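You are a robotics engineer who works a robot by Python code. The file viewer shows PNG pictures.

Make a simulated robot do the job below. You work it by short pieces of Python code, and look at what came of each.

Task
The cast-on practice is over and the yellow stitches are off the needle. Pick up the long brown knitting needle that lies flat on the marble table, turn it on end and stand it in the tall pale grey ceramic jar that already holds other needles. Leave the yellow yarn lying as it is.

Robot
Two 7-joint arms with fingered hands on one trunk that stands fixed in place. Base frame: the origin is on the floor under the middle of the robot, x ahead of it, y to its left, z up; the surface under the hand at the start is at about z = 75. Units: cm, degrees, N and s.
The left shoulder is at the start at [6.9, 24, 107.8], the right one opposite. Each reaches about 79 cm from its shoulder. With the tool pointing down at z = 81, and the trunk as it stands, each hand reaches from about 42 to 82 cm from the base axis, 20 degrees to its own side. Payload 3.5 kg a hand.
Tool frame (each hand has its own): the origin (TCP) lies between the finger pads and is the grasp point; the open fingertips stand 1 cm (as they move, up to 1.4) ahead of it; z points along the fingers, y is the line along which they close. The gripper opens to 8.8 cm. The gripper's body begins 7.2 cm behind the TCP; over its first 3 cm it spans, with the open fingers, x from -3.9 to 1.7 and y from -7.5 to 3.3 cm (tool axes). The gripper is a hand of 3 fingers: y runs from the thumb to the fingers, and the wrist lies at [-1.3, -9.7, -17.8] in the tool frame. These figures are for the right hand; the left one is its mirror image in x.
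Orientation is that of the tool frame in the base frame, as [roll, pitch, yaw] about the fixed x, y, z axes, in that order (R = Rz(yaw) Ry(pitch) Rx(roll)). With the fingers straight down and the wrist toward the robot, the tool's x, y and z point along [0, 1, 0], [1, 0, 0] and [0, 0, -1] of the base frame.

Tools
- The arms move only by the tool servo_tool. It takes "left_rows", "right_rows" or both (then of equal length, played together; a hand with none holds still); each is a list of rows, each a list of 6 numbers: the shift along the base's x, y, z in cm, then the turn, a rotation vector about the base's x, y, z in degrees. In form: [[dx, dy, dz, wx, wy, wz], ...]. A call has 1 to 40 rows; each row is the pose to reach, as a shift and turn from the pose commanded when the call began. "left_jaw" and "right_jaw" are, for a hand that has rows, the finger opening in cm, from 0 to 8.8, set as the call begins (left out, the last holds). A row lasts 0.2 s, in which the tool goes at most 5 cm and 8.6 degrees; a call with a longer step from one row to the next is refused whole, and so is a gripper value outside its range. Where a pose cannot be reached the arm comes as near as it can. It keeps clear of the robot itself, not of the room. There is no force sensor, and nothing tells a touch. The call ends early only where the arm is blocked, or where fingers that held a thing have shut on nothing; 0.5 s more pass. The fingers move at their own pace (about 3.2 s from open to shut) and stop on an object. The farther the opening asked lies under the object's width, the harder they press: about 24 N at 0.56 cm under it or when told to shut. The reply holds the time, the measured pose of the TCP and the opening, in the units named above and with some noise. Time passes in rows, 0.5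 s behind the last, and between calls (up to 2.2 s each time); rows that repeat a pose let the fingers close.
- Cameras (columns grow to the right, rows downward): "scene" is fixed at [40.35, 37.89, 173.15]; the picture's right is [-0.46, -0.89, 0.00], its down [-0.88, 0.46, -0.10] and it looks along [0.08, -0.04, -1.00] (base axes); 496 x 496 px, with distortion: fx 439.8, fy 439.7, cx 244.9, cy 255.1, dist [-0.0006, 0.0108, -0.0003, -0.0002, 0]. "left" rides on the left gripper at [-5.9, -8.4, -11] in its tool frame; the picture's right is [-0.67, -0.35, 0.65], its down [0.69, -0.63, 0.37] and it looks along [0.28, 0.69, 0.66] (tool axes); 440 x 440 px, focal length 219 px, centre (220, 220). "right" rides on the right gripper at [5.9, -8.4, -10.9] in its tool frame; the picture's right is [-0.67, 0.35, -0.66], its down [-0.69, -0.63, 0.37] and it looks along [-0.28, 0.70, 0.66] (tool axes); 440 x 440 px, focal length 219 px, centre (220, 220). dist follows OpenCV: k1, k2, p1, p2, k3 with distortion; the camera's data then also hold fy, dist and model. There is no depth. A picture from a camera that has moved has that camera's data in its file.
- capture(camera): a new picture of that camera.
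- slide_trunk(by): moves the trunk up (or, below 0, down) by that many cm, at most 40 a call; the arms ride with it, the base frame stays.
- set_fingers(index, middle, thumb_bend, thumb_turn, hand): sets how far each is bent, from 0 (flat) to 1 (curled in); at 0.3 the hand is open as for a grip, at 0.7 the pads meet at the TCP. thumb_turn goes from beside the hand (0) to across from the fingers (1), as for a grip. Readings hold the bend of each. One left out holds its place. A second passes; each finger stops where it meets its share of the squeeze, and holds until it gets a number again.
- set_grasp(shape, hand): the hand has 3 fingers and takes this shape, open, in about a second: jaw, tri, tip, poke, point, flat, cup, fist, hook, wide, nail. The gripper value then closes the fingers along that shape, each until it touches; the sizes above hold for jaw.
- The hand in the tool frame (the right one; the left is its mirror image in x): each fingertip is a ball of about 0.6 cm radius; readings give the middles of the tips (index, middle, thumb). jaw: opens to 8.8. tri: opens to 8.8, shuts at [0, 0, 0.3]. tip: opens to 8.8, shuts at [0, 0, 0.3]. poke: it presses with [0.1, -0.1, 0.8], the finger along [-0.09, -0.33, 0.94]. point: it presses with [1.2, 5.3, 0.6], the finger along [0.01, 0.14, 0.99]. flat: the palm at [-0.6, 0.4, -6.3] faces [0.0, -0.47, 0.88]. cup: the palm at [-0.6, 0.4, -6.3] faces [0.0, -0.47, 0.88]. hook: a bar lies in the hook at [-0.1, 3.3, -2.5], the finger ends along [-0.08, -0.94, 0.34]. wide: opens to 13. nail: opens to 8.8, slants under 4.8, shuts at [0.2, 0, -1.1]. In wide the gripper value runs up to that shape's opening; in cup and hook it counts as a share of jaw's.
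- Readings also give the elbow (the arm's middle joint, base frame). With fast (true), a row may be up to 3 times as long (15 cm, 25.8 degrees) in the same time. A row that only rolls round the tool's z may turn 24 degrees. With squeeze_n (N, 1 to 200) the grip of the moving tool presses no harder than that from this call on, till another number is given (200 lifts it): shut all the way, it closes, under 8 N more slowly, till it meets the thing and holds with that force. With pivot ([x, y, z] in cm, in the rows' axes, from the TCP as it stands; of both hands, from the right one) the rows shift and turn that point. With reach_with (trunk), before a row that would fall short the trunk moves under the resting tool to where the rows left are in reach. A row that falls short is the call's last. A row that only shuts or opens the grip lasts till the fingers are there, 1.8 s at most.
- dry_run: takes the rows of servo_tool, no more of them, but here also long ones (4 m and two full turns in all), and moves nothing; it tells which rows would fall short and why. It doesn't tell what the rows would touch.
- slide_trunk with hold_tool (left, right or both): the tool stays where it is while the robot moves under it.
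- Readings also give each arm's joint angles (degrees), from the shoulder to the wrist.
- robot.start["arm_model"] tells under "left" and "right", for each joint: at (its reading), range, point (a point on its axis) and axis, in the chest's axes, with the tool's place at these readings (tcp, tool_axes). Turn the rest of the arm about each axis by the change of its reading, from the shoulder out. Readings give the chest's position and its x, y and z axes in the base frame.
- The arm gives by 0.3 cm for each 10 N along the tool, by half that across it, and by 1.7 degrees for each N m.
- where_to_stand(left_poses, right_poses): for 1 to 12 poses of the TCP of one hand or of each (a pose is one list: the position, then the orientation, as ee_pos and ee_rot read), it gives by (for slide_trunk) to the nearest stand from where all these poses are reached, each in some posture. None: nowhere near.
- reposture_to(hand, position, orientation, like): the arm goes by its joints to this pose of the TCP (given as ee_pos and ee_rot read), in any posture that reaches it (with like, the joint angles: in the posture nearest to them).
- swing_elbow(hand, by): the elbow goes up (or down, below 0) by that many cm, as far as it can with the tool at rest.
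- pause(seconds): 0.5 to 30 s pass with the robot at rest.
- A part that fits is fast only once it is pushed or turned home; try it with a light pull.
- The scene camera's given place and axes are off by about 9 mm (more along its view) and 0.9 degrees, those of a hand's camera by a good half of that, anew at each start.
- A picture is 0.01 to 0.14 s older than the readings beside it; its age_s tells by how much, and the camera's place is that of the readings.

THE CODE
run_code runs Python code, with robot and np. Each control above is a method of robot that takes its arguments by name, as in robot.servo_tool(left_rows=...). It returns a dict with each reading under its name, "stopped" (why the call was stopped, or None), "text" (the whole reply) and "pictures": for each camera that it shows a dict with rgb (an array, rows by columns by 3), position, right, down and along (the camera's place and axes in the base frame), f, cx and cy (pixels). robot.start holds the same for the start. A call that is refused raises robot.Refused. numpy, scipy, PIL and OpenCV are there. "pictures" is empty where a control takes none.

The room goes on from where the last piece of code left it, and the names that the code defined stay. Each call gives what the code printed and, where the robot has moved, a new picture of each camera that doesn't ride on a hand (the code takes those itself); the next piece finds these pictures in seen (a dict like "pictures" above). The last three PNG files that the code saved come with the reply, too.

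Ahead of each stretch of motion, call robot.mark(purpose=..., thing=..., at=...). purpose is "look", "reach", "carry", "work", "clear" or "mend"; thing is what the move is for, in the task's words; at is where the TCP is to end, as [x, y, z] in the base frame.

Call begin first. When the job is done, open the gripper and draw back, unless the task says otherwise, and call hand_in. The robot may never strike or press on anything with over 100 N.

Request:
begin()

```text
The code runs in /workdir/runs/start0.
clock: 0.0
left_ee_pos: [37.4, 41.86, 106.3]
left_ee_rot: [179.9, 0.0, 90.0]
left_finger_gap: 8.75
left_shape: jaw
left_bend: [0.3, 0.3, 0.3, 0.97]
left_fingertips: [[-0.52, 4.9, 0.22], [0.94, 4.99, 0.33], [-0.01, -5.08, 0.17]]
left_joint angles: [-18.9, 86.9, 67.2, 124.8, 126.5, -106.3, 62.6]
left_elbow: [5.6, 53.91, 109.15]
right_ee_pos: [49.65, 5.87, 106.37]
right_ee_rot: [-179.9, 0.1, 90.0]
right_finger_gap: 8.75
right_shape: jaw
right_bend: [0.3, 0.3, 0.3, 0.97]
right_fingertips: [[0.55, 4.92, 0.23], [-0.96, 5.0, 0.28], [0.05, -5.02, 0.19]]
right_joint angles: [134.4, 36.2, -87.8, 97.4, -123.0, 95.9, -117.7]
right_elbow: [34.78, -23.58, 127.18]
trunk travel left (down, up): [-16.5, 29.0]
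chest position: [4.08, 0.13, 108.33]
chest axes: [[0.9749, 0.0, -0.2225], [-0.0004, 1.0, -0.0018], [0.2225, 0.0018, 0.9749]]
at 0 s; pictures: scene
```

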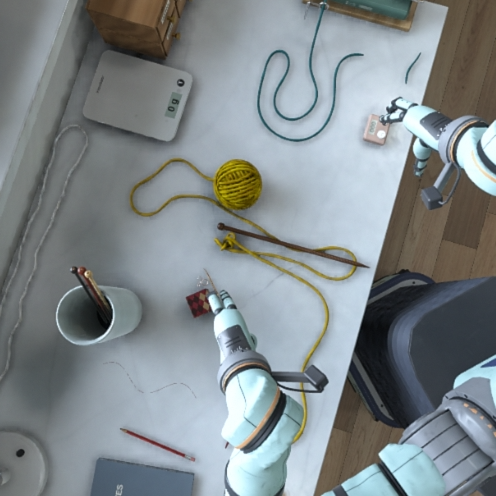

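```python
import numpy as np, cv2
from PIL import Image
print(robot.start.keys())
for k,v in robot.start.items():
    if k not in('pictures',): print(k, v)
P={}
for c in ['scene','left','right']:
    r=robot.capture(camera=c)
    p=r['pictures'][c]; P[c]=p
    print(c,{k:v for k,v in p.items() if k!='rgb'})
    Image.fromarray(p['rgb']).resize((1100,1100),Image.LANCZOS).save(c+'.png')
```

```text
dict_keys(['stopped', 'text', 'clock', 'left_ee_pos', 'left_ee_rot', 'left_finger_gap', 'left_shape', 'left_bend', 'left_fingertips', 'left_joint angles', 'left_elbow', 'right_ee_pos', 'right_ee_rot', 'right_finger_gap', 'right_shape', 'right_bend', 'right_fingertips', 'right_joint angles', 'right_elbow', 'trunk travel left (down, up)', 'chest position', 'chest axes', 'pictures', 'arm_model'])
stopped None
text clock: 0.0
left_ee_pos: [37.4, 41.86, 106.3]
left_ee_rot: [179.9, 0.0, 90.0]
left_finger_gap: 8.75
left_shape: jaw
left_bend: [0.3, 0.3, 0.3, 0.97]
left_fingertips: [[-0.52, 4.9, 0.22], [0.94, 4.99, 0.33], [-0.01, -5.08, 0.17]]
left_joint angles: [-18.9, 86.9, 67.2, 124.8, 126.5, -106.3, 62.6]
left_elbow: [5.6, 53.91, 109.15]
right_ee_pos: [49.65, 5.87, 106.37]
right_ee_rot: [-179.9, 0.1, 90.0]
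right_finger_gap: 8.75
right_shape: jaw
right_bend: [0.3, 0.3, 0.3, 0.97]
right_fingertips: [[0.55, 4.92, 0.23], [-0.96, 5.0, 0.28], [0.05, -5.02, 0.19]]
right_joint angles: [134.4, 36.2, -87.8, 97.4, -123.0, 95.9, -117.7]
right_elbow: [34.78, -23.58, 127.18]
trunk travel left (down, up): [-16.5, 29.0]
chest position: [4.08, 0.13, 108.33]
chest axes: [[0.9749, 0.0, -0.2225], [-0.0004, 1.0, -0.0018], [0.2225, 0.0018, 0.9749]]
clock 0.0
left_ee_pos [37.4, 41.86, 106.3]
left_ee_rot [179.9, 0.0, 90.0]
left_finger_gap 8.75
left_shape jaw
left_bend [0.3, 0.3, 0.3, 0.97]
left_fingertips [[-0.52, 4.9, 0.22], [0.94, 4.99, 0.33], [-0.01, -5.08, 0.17]]
left_joint angles [-18.9, 86.9, 67.2, 124.8, 126.5, -106.3, 62.6]
left_elbow [5.6, 53.91, 109.15]
right_ee_pos [49.65, 5.87, 106.37]
right_ee_rot [-179.9, 0.1, 90.0]
right_finger_gap 8.75
right_shape jaw
right_bend [0.3, 0.3, 0.3, 0.97]
right_fingertips [[0.55, 4.92, 0.23], [-0.96, 5.0, 0.28], [0.05, -5.02, 0.19]]
right_joint angles [134.4, 36.2, -87.8, 97.4, -123.0, 95.9, -117.7]
right_elbow [34.78, -23.58, 127.18]
trunk travel left (down, up) [-16.5, 29.0]
chest position [4.08, 0.13, 108.33]
chest axes [[0.9749, 0.0, -0.2225], [-0.0004, 1.0, -0.0018], [0.2225, 0.0018, 0.9749]]
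arm_model {'left': {'at': [-18.88, 86.87, 67.24, 124.76, 126.46, -106.35, 62.61], 'range': [[-66.0, 170.0], [-23.0, 147.0], [-147.0, 147.0], [2.0, 144.0], [-164.0, 164.0], [-164.0, 164.0], [-172.0, 172.0]], 'point': [[3.65, 17.11, 0.1], [3.01, 23.82, 0.21], [1.99, 32.79, -0.11], [1.47, 54.01, 1.33], [7.69, 52.1, 8.39], [19.21, 42.69, 20.9], [23.43, 42.71, 17.36]], 'axis': [[0.0012, -0.9548, -0.2972], [0.9471, 0.0965, -0.3062], [0.1126, -0.993, 0.0354], [0.7571, 0.0627, -0.6503], [-0.5929, 0.484, -0.6436], [-0.8772, -0.3981, -0.2683], [-0.7658, -0.0023, 0.6431]], 'slides': [False, False, False, False, False, False, False], 'tcp': [32.65, 41.48, 5.74], 'tool_axes': [[-0.0005, 1.0, 0.0029], [0.9745, -0.0001, 0.2246], [0.2246, 0.0029, -0.9744]]}, 'right': {'at': [134.38, 36.17, -87.78, 97.38, -123.03, 95.91, -117.66], 'range': [[-66.0, 170.0], [-23.0, 147.0], [-147.0, 147.0], [2.0, 144.0], [-164.0, 164.0], [-164.0, 164.0], [-172.0, 172.0]], 'point': [[3.67, -17.49, 0.04], [5.08, -23.24, 3.26], [11.17, -24.29, 9.86], [25.96, -23.91, 25.14], [29.04, -14.87, 26.06], [31.3, 4.28, 23.6], [35.51, 4.29, 20.06]], 'axis': [[-0.0005, -0.9559, 0.2939], [0.7015, -0.2097, -0.6811], [0.6737, -0.1163, 0.7298], [-0.71, 0.1719, 0.6829], [0.1167, 0.9851, -0.1267], [-0.1107, 0.4041, -0.908], [0.7657, 0.0022, -0.6432]], 'slides': [False, False, False, False, False, False, False], 'tcp': [44.73, 5.59, 8.45], 'tool_axes': [[-0.0009, 1.0, 0.0024], [0.9745, 0.0003, 0.2244], [0.2244, 0.0025, -0.9745]]}}
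scene {'position': array([ 40.35,  37.89, 173.15]), 'right': array([-0.464 , -0.8858,  0.    ]), 'down': array([-0.8818,  0.4619, -0.0953]), 'along': array([ 0.0844, -0.0442, -0.9954]), 'f': 439.8, 'cx': 244.9, 'cy': 255.1, 'fy': 439.7, 'dist': array([-0.0006,  0.0108, -0.0003, -0.0002,  0.    ]), 'model': 'radial', 'age_s': 0.079}
left {'position': array([ 29.02,  35.94, 117.12]), 'right': array([-0.3496, -0.6689, -0.656 ]), 'down': array([-0.6297,  0.6862, -0.3641]), 'along': array([ 0.6937,  0.2857, -0.6612]), 'f': 219.2, 'cx': 220.0, 'cy': 220.0, 'age_s': 0.041}
right {'position': array([ 41.34,  11.82, 117.18]), 'right': array([ 0.3495, -0.6684,  0.6566]), 'down': array([-0.6294, -0.6866, -0.3639]), 'along': array([ 0.6941, -0.2861, -0.6606]), 'f': 219.2, 'cx': 220.0, 'cy': 220.0, 'age_s': 0.033}
at 0 s; pictures: scene.png, left.png, right.png
```

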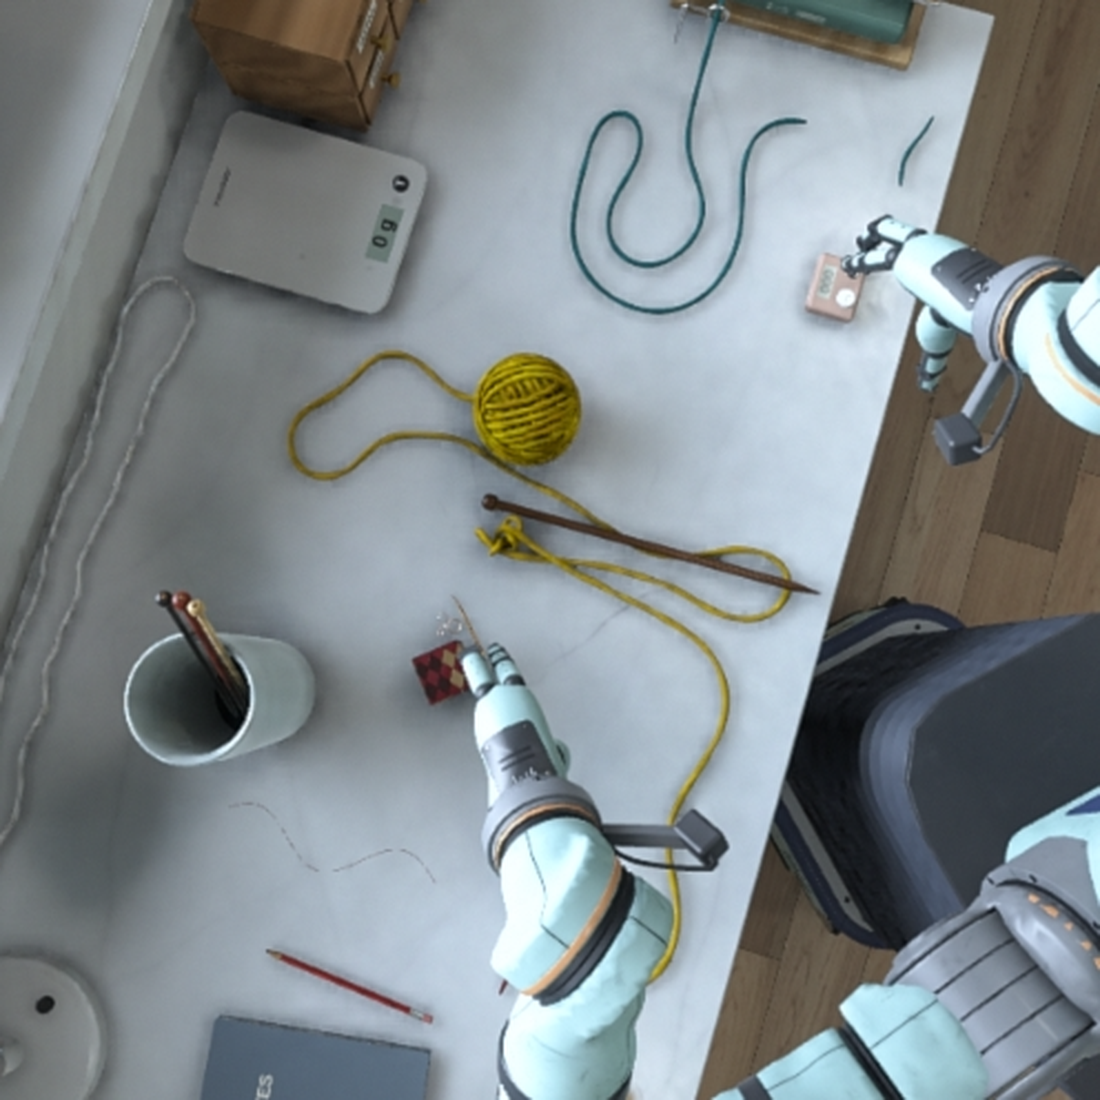

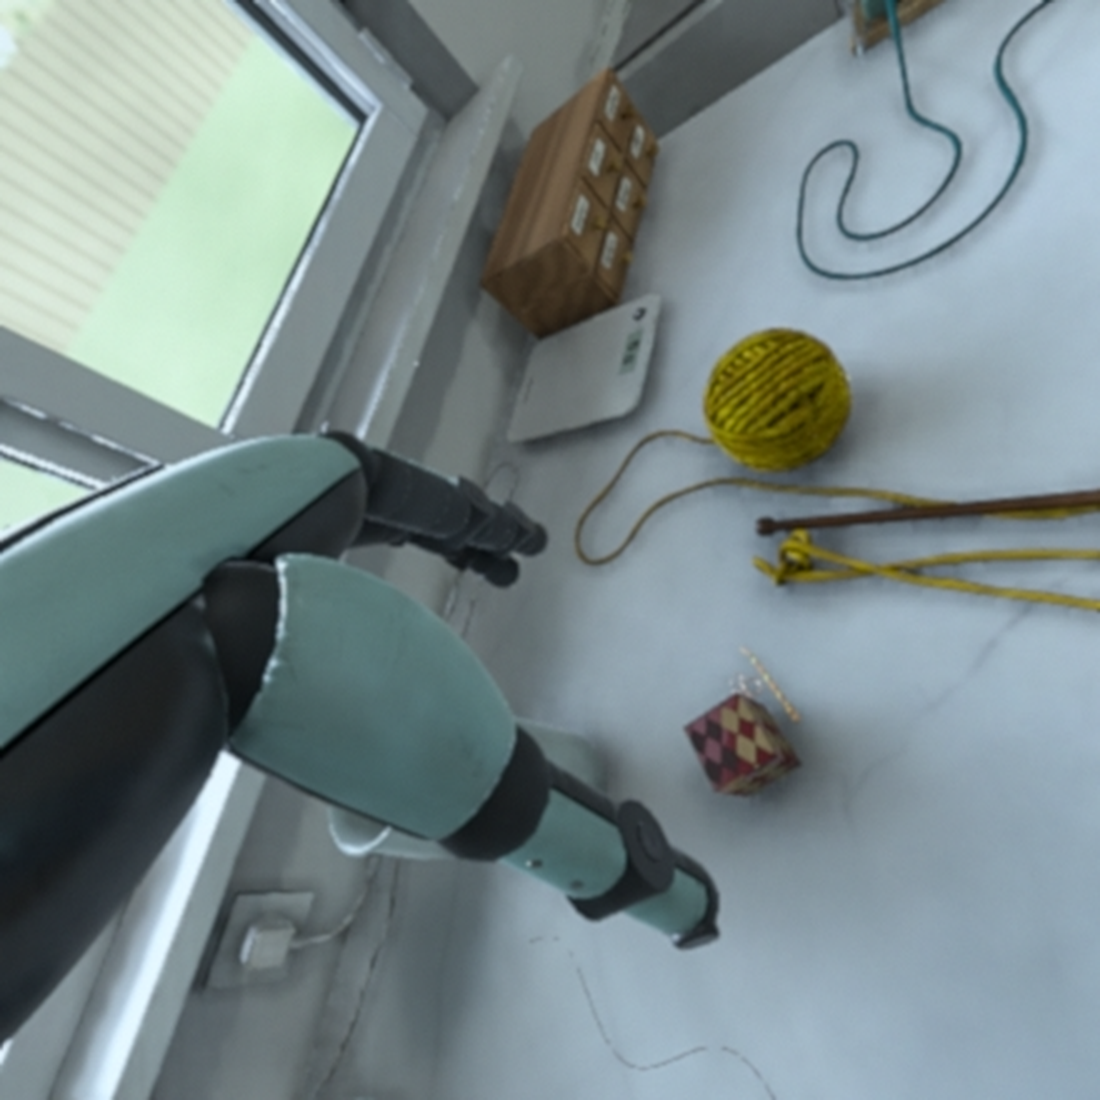

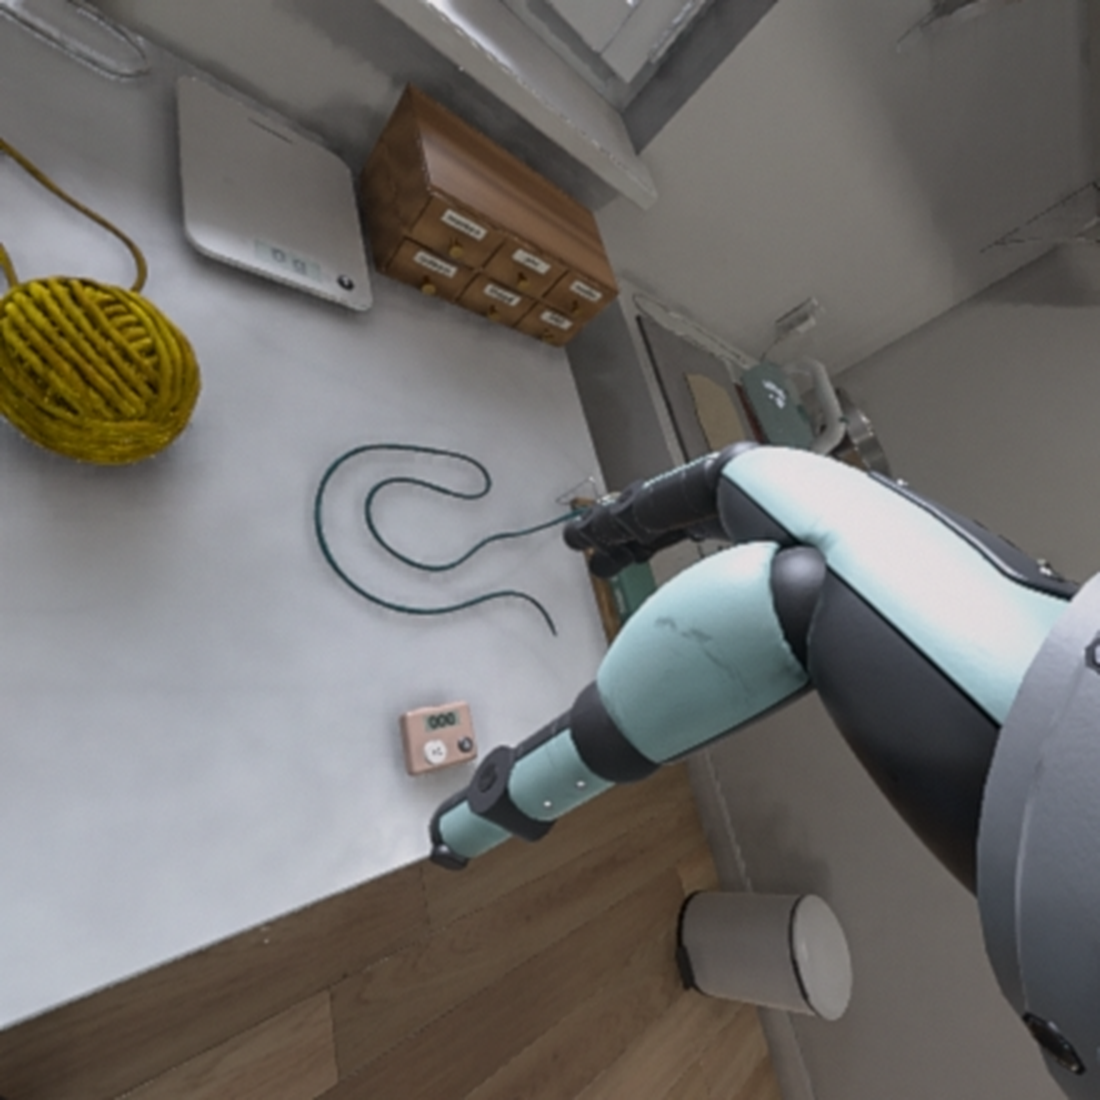

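```python
def ray(p,u,v):
    x=(u-p['cx'])/p['f']; y=(v-p['cy'])/p.get('fy',p['f'])
    if 'dist' in p:
        K=np.array([[p['f'],0,p['cx']],[0,p['fy'],p['cy']],[0,0,1]])
        x,y=cv2.undistortPoints(np.array([[[u,v]]],float),K,np.array(p['dist']))[0,0]
    d=np.array(p['along'])+x*np.array(p['right'])+y*np.array(p['down'])
    return np.array(p['position'],float), d/np.linalg.norm(d)
def onz(p,u,v,z):
    o,d=ray(p,u,v); return o+d*(z-o[2])/d[2]
def proj(p,X):
    X=np.array(X,float)-p['position']; z=X@p['along']
    return np.array([p['cx']+p['f']*(X@p['right'])/z, p['cy']+p.get('fy',p['f'])*(X@p['down'])/z])
def tri(obs):
    A=np.zeros((3,3));b=np.zeros(3);rs=[]
    for p,u,v in obs:
        o,d=ray(p,u,v);M=np.eye(3)-np.outer(d,d);A+=M;b+=M@o;rs.append((o,M))
    X=np.linalg.solve(A,b)
    return X,[round(float(np.linalg.norm(M@(X-o))),2) for o,M in rs]
def crop(p,x0,y0,x1,y1,s,name,grid=10,img=None):
    im=p['rgb'] if img is None else img
    c=cv2.resize(np.ascontiguousarray(im[y0:y1,x0:x1]),None,fx=s,fy=s,interpolation=cv2.INTER_CUBIC)
    if grid:
        for x in range((x0//grid+1)*grid,x1,grid):
            X=int((x-x0+.5)*s); cv2.line(c,(X,0),(X,8),(255,0,0),1); cv2.putText(c,str(x),(X-12,20),0,.35,(255,0,0),1)
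        for y in range((y0//grid+1)*grid,y1,grid):
            Y=int((y-y0+.5)*s); cv2.line(c,(0,Y),(8,Y),(255,0,0),1); cv2.putText(c,str(y),(10,Y+4),0,.35,(255,0,0),1)
    Image.fromarray(c).save(name)
def avg(cam,n=6):
    ps=[robot.capture(camera=cam)['pictures'][cam] for i in range(n)]
    p=dict(ps[-1]); p['rgb']=np.mean([q['rgb'].astype(float) for q in ps],0).round().astype(np.uint8)
    for k in ['position','right','down','along']: p[k]=np.mean([q[k] for q in ps],0)
    return p
S0=avg('scene');L0=avg('left');R0=avg('right')
crop(S0,205,195,385,305,7,'a.png')
crop(S0,45,255,155,355,10,'b.png')
crop(L0,290,160,440,270,8,'c.png')
print(robot.capture(camera='scene')['text'])
```

```text
taken
at 0 s; pictures: a.png, b.png, c.png
```

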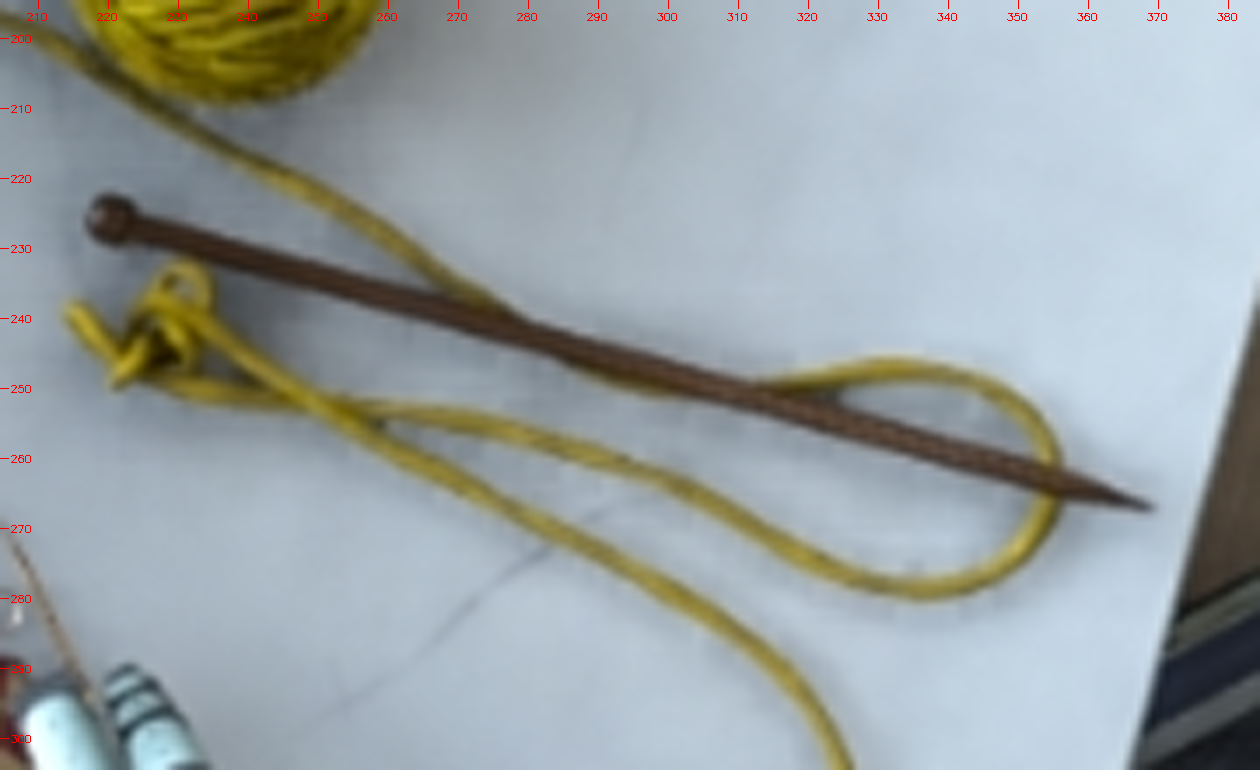

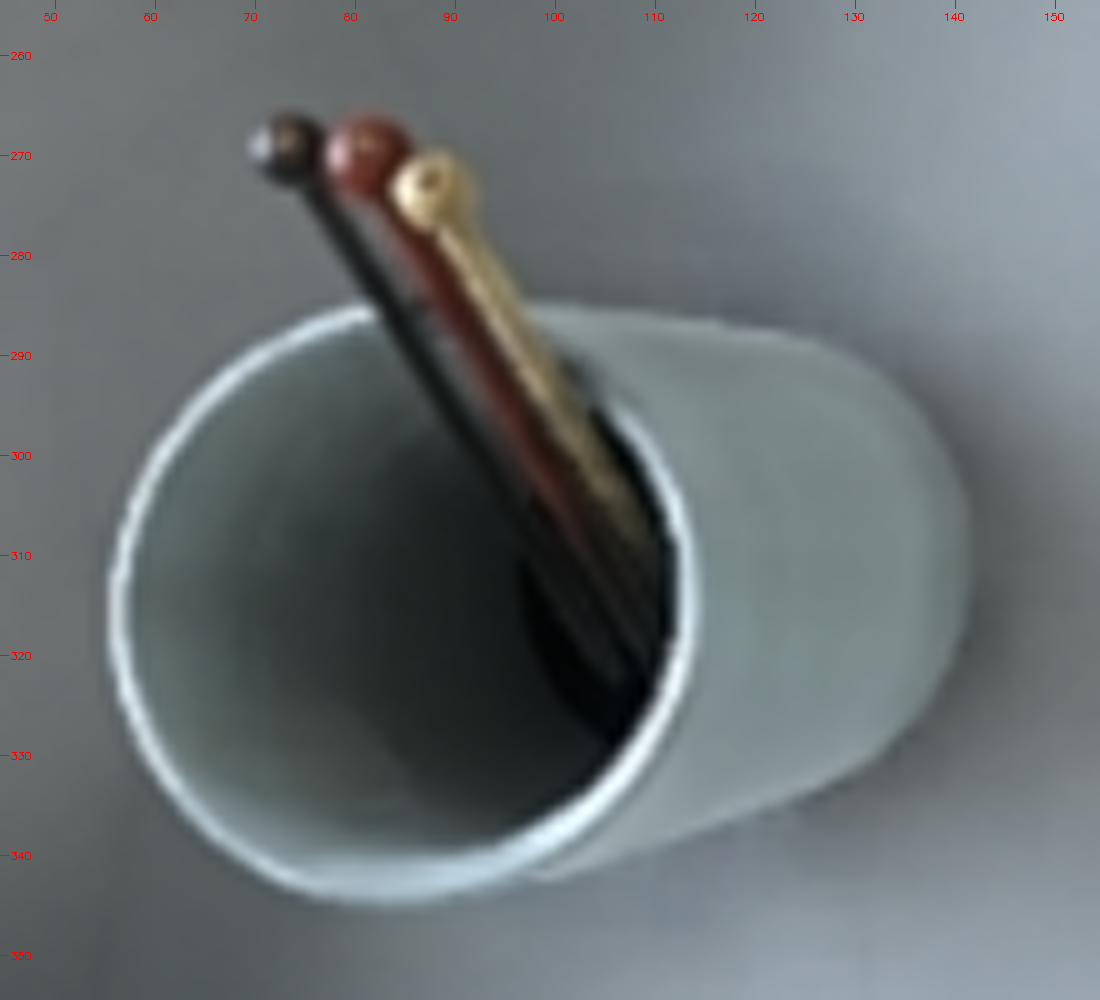

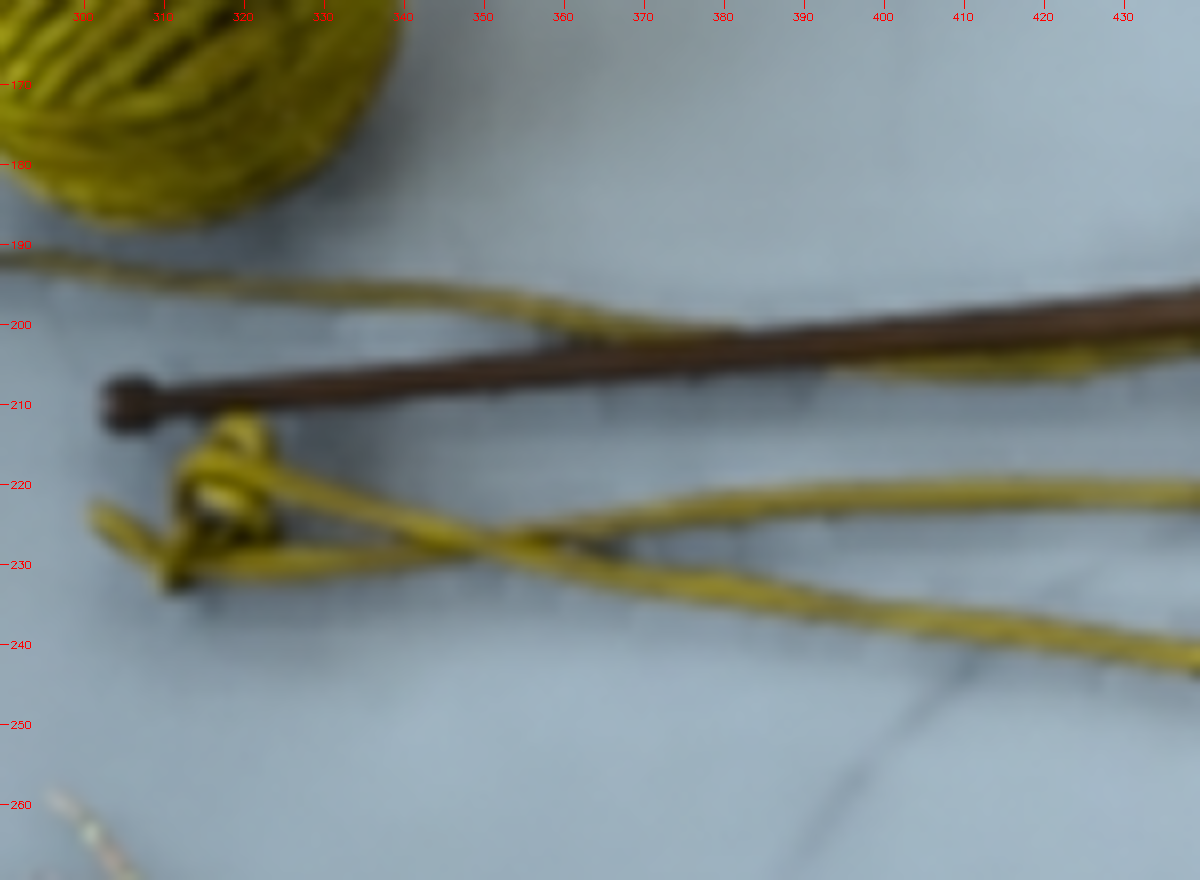

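```python
print('knob',tri([(S0,220.5,225.8),(L0,305.7,210)]))
print('yarn cross',tri([(S0,252,253),(L0,350,227)]))
print('ball',tri([(S0,237.5,184),(L0,311,159.5),(R0,36,147.5)]))
print('green end',tri([(S0,363,54.5),(R0,221.5,253.5)]))
print('scale button',tri([(S0,180.3,82.3),(R0,138,113),(L0,255.5,125)]))
for n,(u,v) in dict(knob=(220.5,225.8),tip=(369.5,267.3),a=(250,234),b=(260,237),c=(275,241),d=(335,257.5),e=(355,263),f=(315,252)).items():
    print(n,onz(S0,u,v,75.8).round(2))
for z in [88,90,92,94,96,98]:
    pts=np.array([onz(S0,u,v,z) for u,v in [(56,315),(113.5,315),(85,285),(84,343.5)]])
    print(z,pts.mean(0).round(2),np.linalg.norm(pts[0]-pts[1]).round(2),np.linalg.norm(pts[2]-pts[3]).round(2))
pts=np.array([onz(S0,u,v,75) for u,v in [(142,310),(120,287),(120,334.5),(119,310.5)]]);print(pts)
crop(L0,120,260,270,370,8,'c.png')
```

```text
knob (array([57.35122769, 35.44195278, 73.55146401]), [0.15, 0.15])
yarn cross (array([48.56194592, 31.97935324, 72.59381737]), [0.22, 0.22])
ball (array([61.97490057, 28.20199389, 80.1219002 ]), [0.66, 0.77, 0.61])
green end (array([ 78.03155144, -12.866832  ,  73.86412849]), [0.54, 0.54])
scale button (array([90.45573089, 28.24400731, 76.2057216 ]), [0.33, 0.43, 0.44])
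knob [56.97 35.35 75.8 ]
tip [33.37 10.35 75.8 ]
a [52.27 30.36 75.8 ]
b [50.64 28.7  75.8 ]
c [48.29 26.15 75.8 ]
d [38.84 16.08 75.8 ]
e [35.7  12.73 75.8 ]
f [41.98 19.43 75.8 ]
88 [51.69 66.68 88.  ] 11.03 11.14
90 [51.42 66.01 90.  ] 10.77 10.88
92 [51.15 65.33 92.  ] 10.51 10.62
94 [50.89 64.65 94.  ] 10.25 10.36
96 [50.62 63.98 96.  ] 9.99 10.1
98 [50.35 63.3  98.  ] 9.73 9.84
[[48.42155678 59.39586032 75.        ]
 [55.25011302 61.47383717 75.        ]
 [45.865266   66.07072756 75.        ]
 [50.68600569 63.95613349 75.        ]]
at 0 s; pictures: c.png
```

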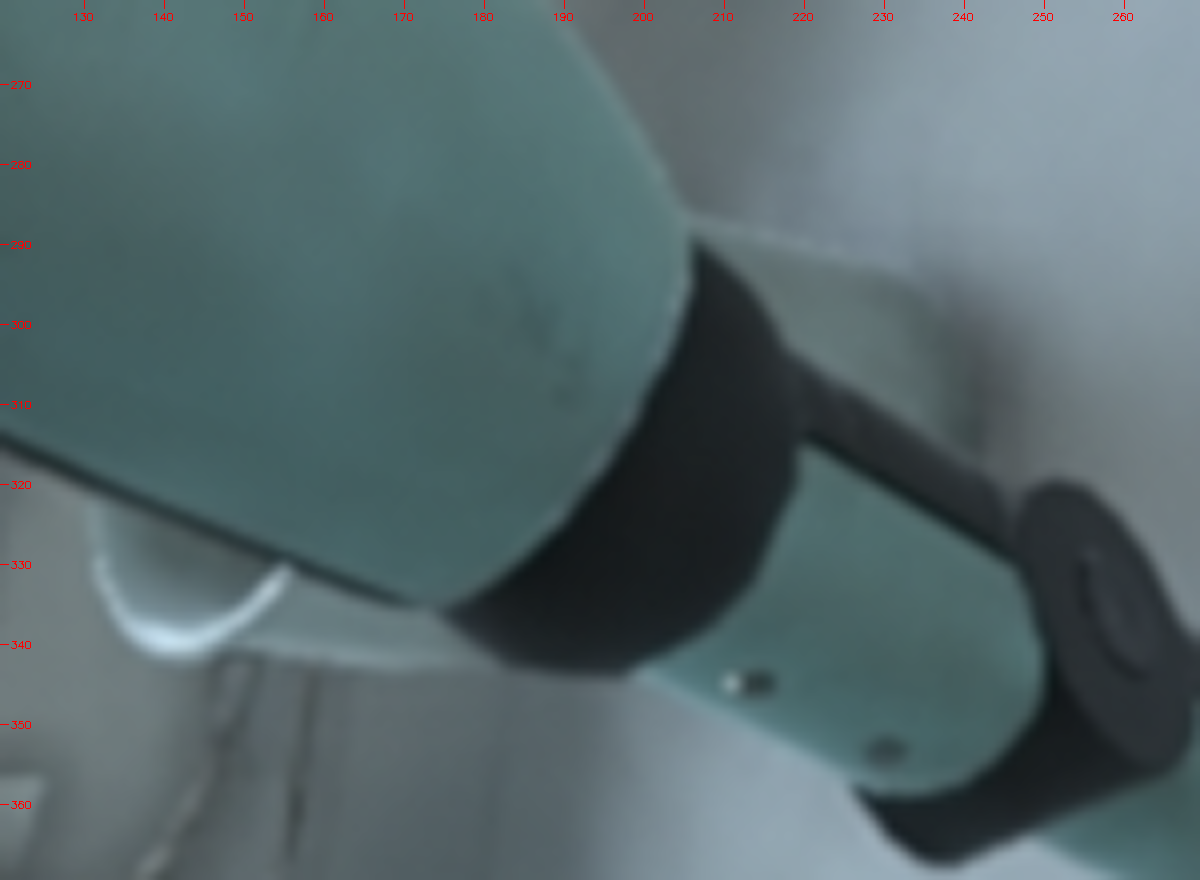

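```python
from scipy.spatial.transform import Rotation as Rot, Slerp
def RM(rpy): return Rot.from_euler('xyz',rpy,degrees=True)
def frame(x,z):
    x=np.array(x,float);x/=np.linalg.norm(x);z=np.array(z,float);z-=x*(x@z);z/=np.linalg.norm(z)
    return Rot.from_matrix(np.c_[x,np.cross(z,x),z])
def rows_of(poses,p0,R0_):
    return [list(map(float,np.r_[np.array(p)-p0,(R*R0_.inv()).as_rotvec(degrees=True)])) for p,R in poses]
pc=np.array(robot.start['left_ee_pos']);Rc=RM(robot.start['left_ee_rot'])
n=np.array([0.686,0.727,0])
Rg=frame(n,[0,0,-1])
g=np.array([52.5,30.6,76])
for a in [20,45,70]:
    Rj=frame([0,0,1],[np.cos(np.radians(a)),np.sin(np.radians(a)),0])
    sl=Slerp([0,1],Rot.concatenate([Rg,Rj]))
    poses=[(g+[0,0,10],Rg),(g,Rg),(g+[0,0,12],Rg),([51,34,104],sl(.33)),([49,42,118],sl(.66)),([48,54,127],Rj),([49,64,127],Rj),([49,64,115],Rj),([49,64,104],Rj)]
    r=robot.dry_run(left_rows=rows_of(poses,pc,Rc));print(a,r['text'])
print(r.keys())
```

```text
20 every row is in reach
left fingertips at the last pose, as now bent (base frame): [[50.7, 59.4, 103.7], [50.8, 59.3, 105.1], [47.2, 68.6, 104.2]]
45 every row is in reach
left fingertips at the last pose, as now bent (base frame): [[52.5, 60.6, 103.7], [52.6, 60.6, 105.1], [45.4, 67.5, 104.2]]
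70 every row is in reach
left fingertips at the last pose, as now bent (base frame): [[53.5, 62.4, 103.7], [53.7, 62.5, 105.1], [44.2, 65.7, 104.2]]
dict_keys(['stopped', 'text', 'every row is in reach', 'left fingertips at the last pose, as now bent (base frame)', 'pictures'])
at 0 s; pictures: scene
```

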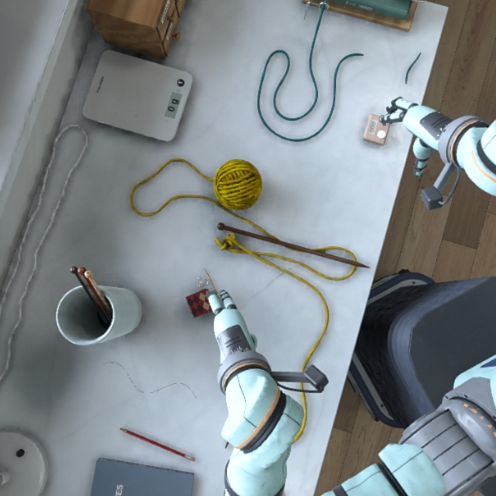

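```python
def tips(st,h):
    return RM(st[h+'_ee_rot']).apply(np.array(st[h+'_fingertips']))+np.array(st[h+'_ee_pos'])
def overlay(p,box,s,name,pts=[],lines=[],rad=None):
    x0,y0,x1,y1=box
    crop(p,x0,y0,x1,y1,s,name)
    c=np.array(Image.open(name))
    f=lambda X: tuple(((proj(p,X)-[x0,y0]+.5)*s).round().astype(int).tolist())
    for X in pts:
        r=3 if rad is None else int(rad*p['f']/((np.array(X)-p['position'])@p['along'])*s)
        cv2.circle(c,f(X),r,(255,0,255),1)
    for L in lines:
        for A,B in zip(L[:-1],L[1:]): cv2.line(c,f(A),f(B),(0,255,0),1)
    Image.fromarray(c).save(name)
st=robot.start
overlay(S0,(190,275,270,355),10,'a.png',tips(st,'left'),rad=.6)
overlay(S0,(360,85,460,185),9,'b.png',tips(st,'right'),rad=.6)
overlay(L0,(130,180,330,400),5,'c.png',tips(st,'left'),rad=.6)
```

```text
at 0 s; pictures: a.png, b.png, c.png
```

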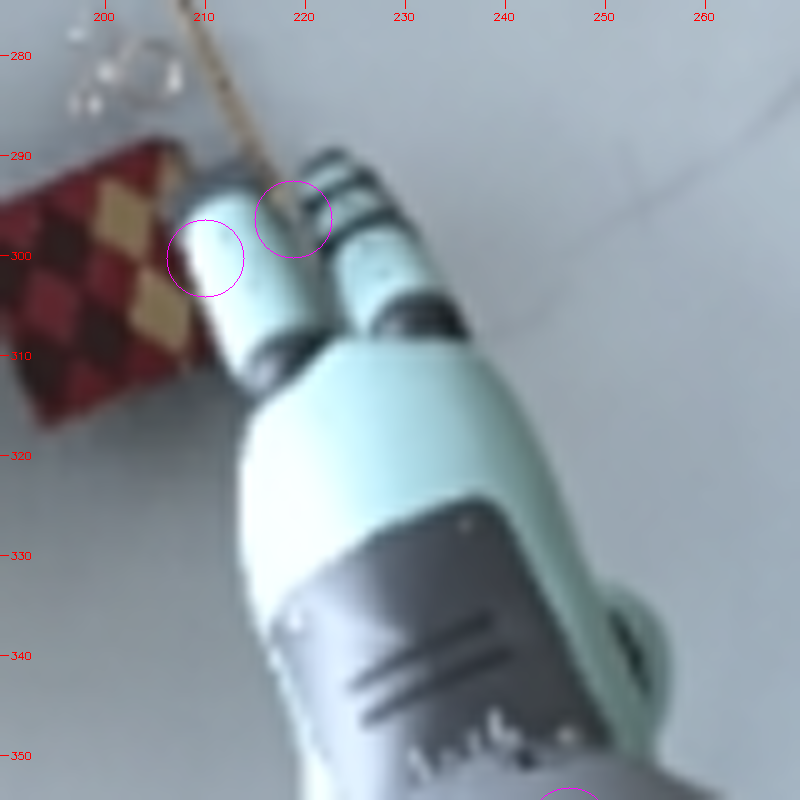

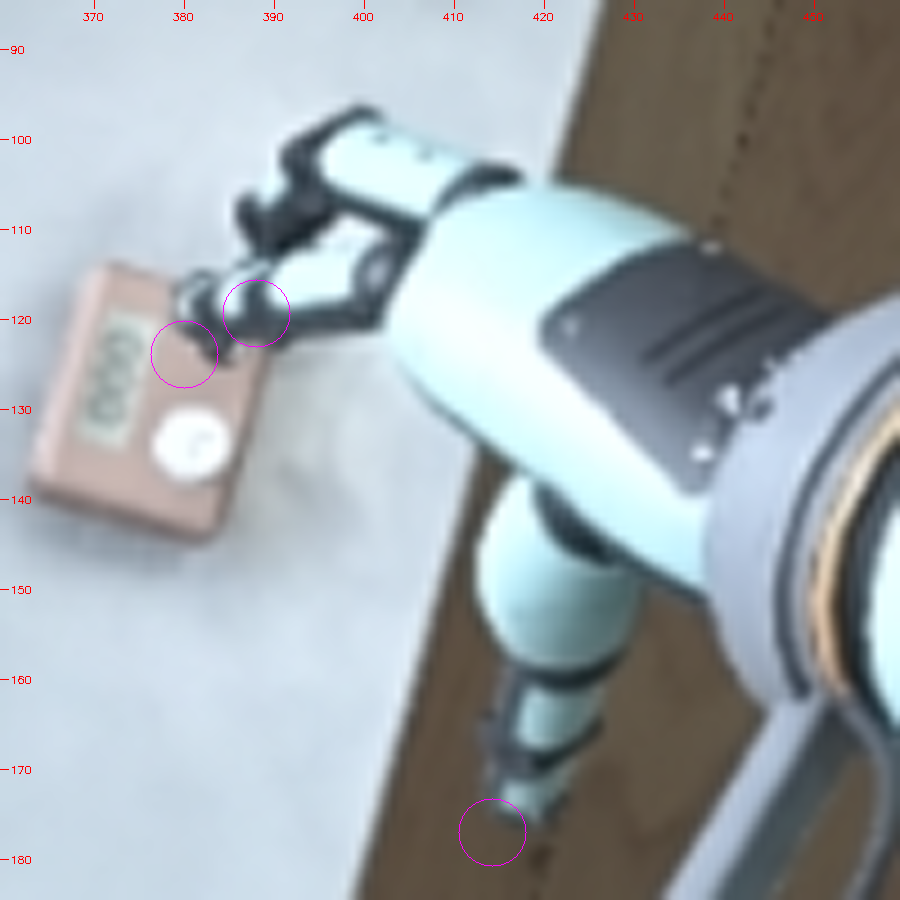

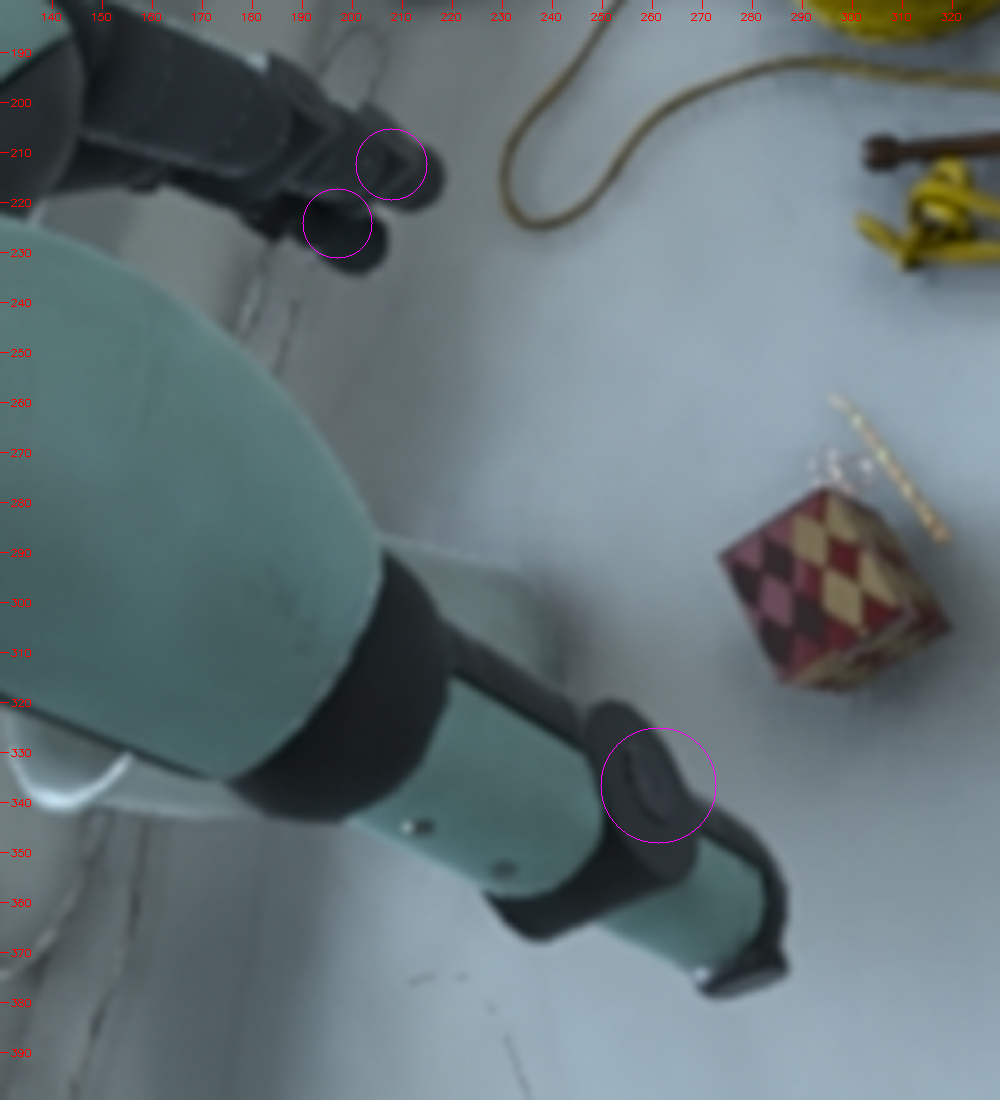

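```python
cmd={'p':np.array(robot.start['left_ee_pos'],float),'R':RM([180,0,90])}
def ease(t): return t*t*(3-2*t)
def line(p1,R1,N,p0=None,R0_=None,e=ease):
    p0=cmd['p'] if p0 is None else p0; R0_=cmd['R'] if R0_ is None else R0_
    sl=Slerp([0,1],Rot.concatenate([R0_,R1]))
    return [(p0+(np.array(p1)-p0)*e(i/N),sl(min(1,e(i/N)))) for i in range(1,N+1)]
def show(r):
    for k in ['stopped','clock','left_ee_pos','left_ee_rot','left_finger_gap','left_bend','left_fingertips','left_joint angles','left_elbow','chest position']: print(k,r.get(k))
def go(poses,**kw):
    global st
    r=robot.servo_tool(left_rows=rows_of(poses,cmd['p'],cmd['R']),**kw)
    cmd['p']=np.array(poses[-1][0],float);cmd['R']=poses[-1][1]
    st=r;show(r);print('cmd',cmd['p'].round(2),cmd['R'].as_euler('xyz',degrees=True).round(1))
    if r['stopped']: print(r['text'])
    return r
pre=np.array([51.3,32.2,88.0])
robot.mark(purpose='reach',thing='long brown knitting needle',at=[52.2,31.4,76.1])
r=go(line(pre,Rg,12),left_jaw=2.2)
st1=r
S1=avg('scene');L1=avg('left')
overlay(L1,(0,0,440,440),3,'a.png',tips(st,'left'),rad=.6)
overlay(S1,(170,140,330,300),7,'b.png',tips(st,'left'),rad=.6)
```

```text
stopped None
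clock 3.6
left_ee_pos [51.09, 32.01, 88.23]
left_ee_rot [179.7, 0.0, 46.7]
left_finger_gap 2.17
left_bend [0.6, 0.6, 0.6, 1.0]
left_fingertips [[-0.49, 1.67, 0.34], [0.89, 1.63, 0.36], [-0.02, -1.83, 0.19]]
left_joint angles [37.0, 81.7, -19.8, 108.6, 111.1, -68.4, 5.7]
left_elbow [18.94, 52.29, 104.11]
chest position [4.06, 0.13, 108.25]
cmd [51.3 32.2 88. ] [180.    0.   46.7]
at 4 s; pictures: scene, a.png, b.png
```

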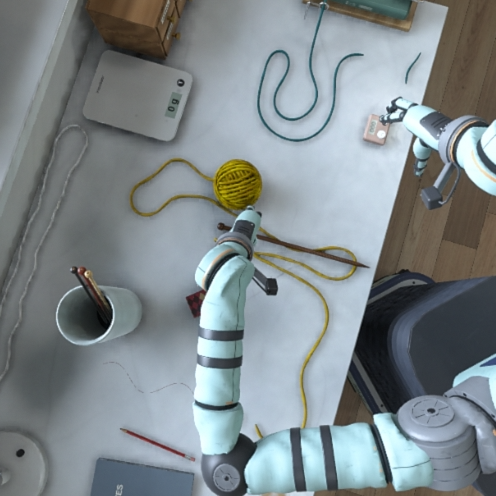

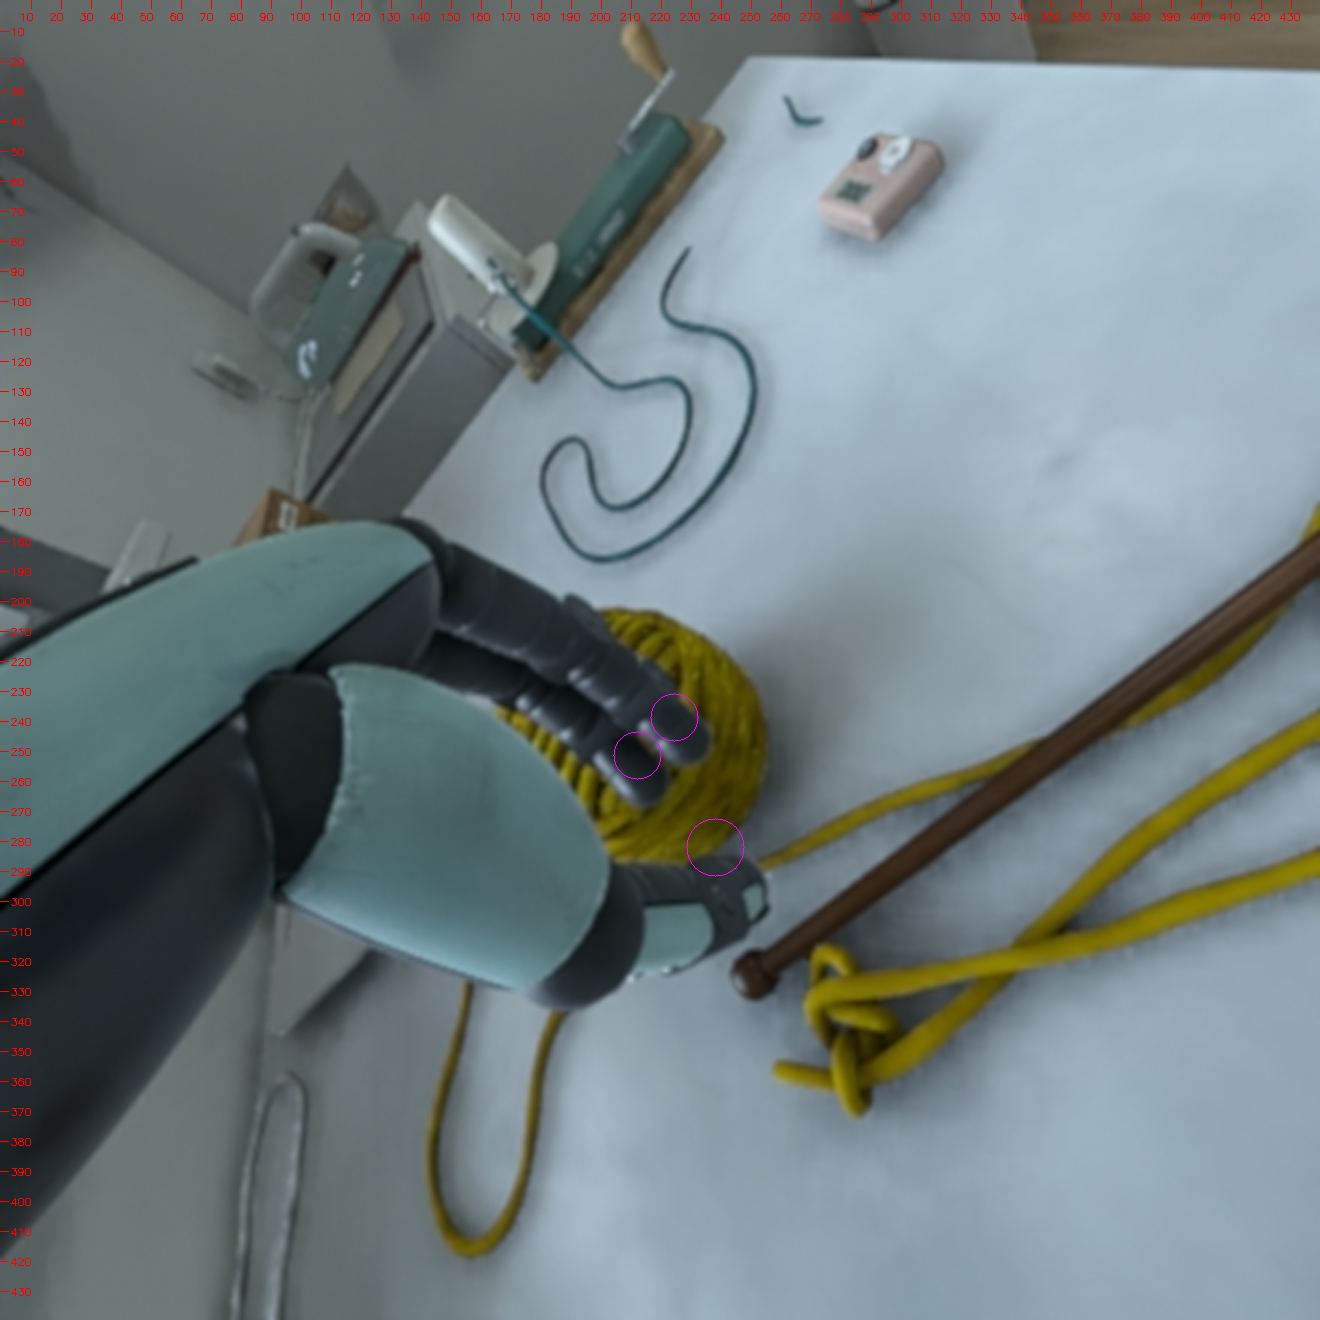

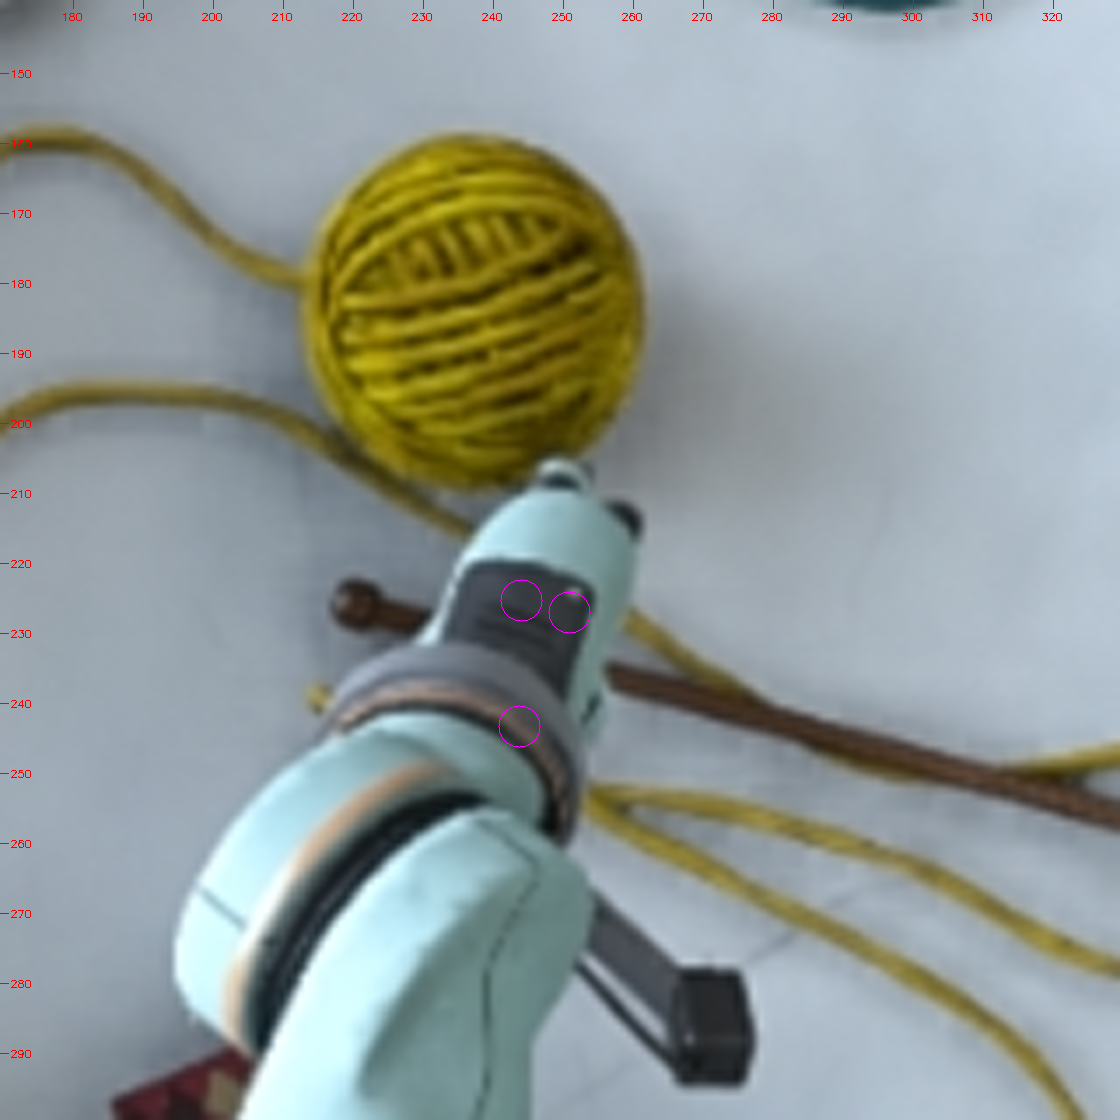

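```python
crop(L1,190,220,360,380,7,'a.png')
crop(L1,200,5,330,115,9,'b.png')
crop(S0,345,0,465,155,7,'c.png')
print(L1['position'],L1['along'])
```

```text
[41.04 33.64 99.02] [ 0.7019 -0.271  -0.6587]
at 4 s; pictures: a.png, b.png, c.png
```

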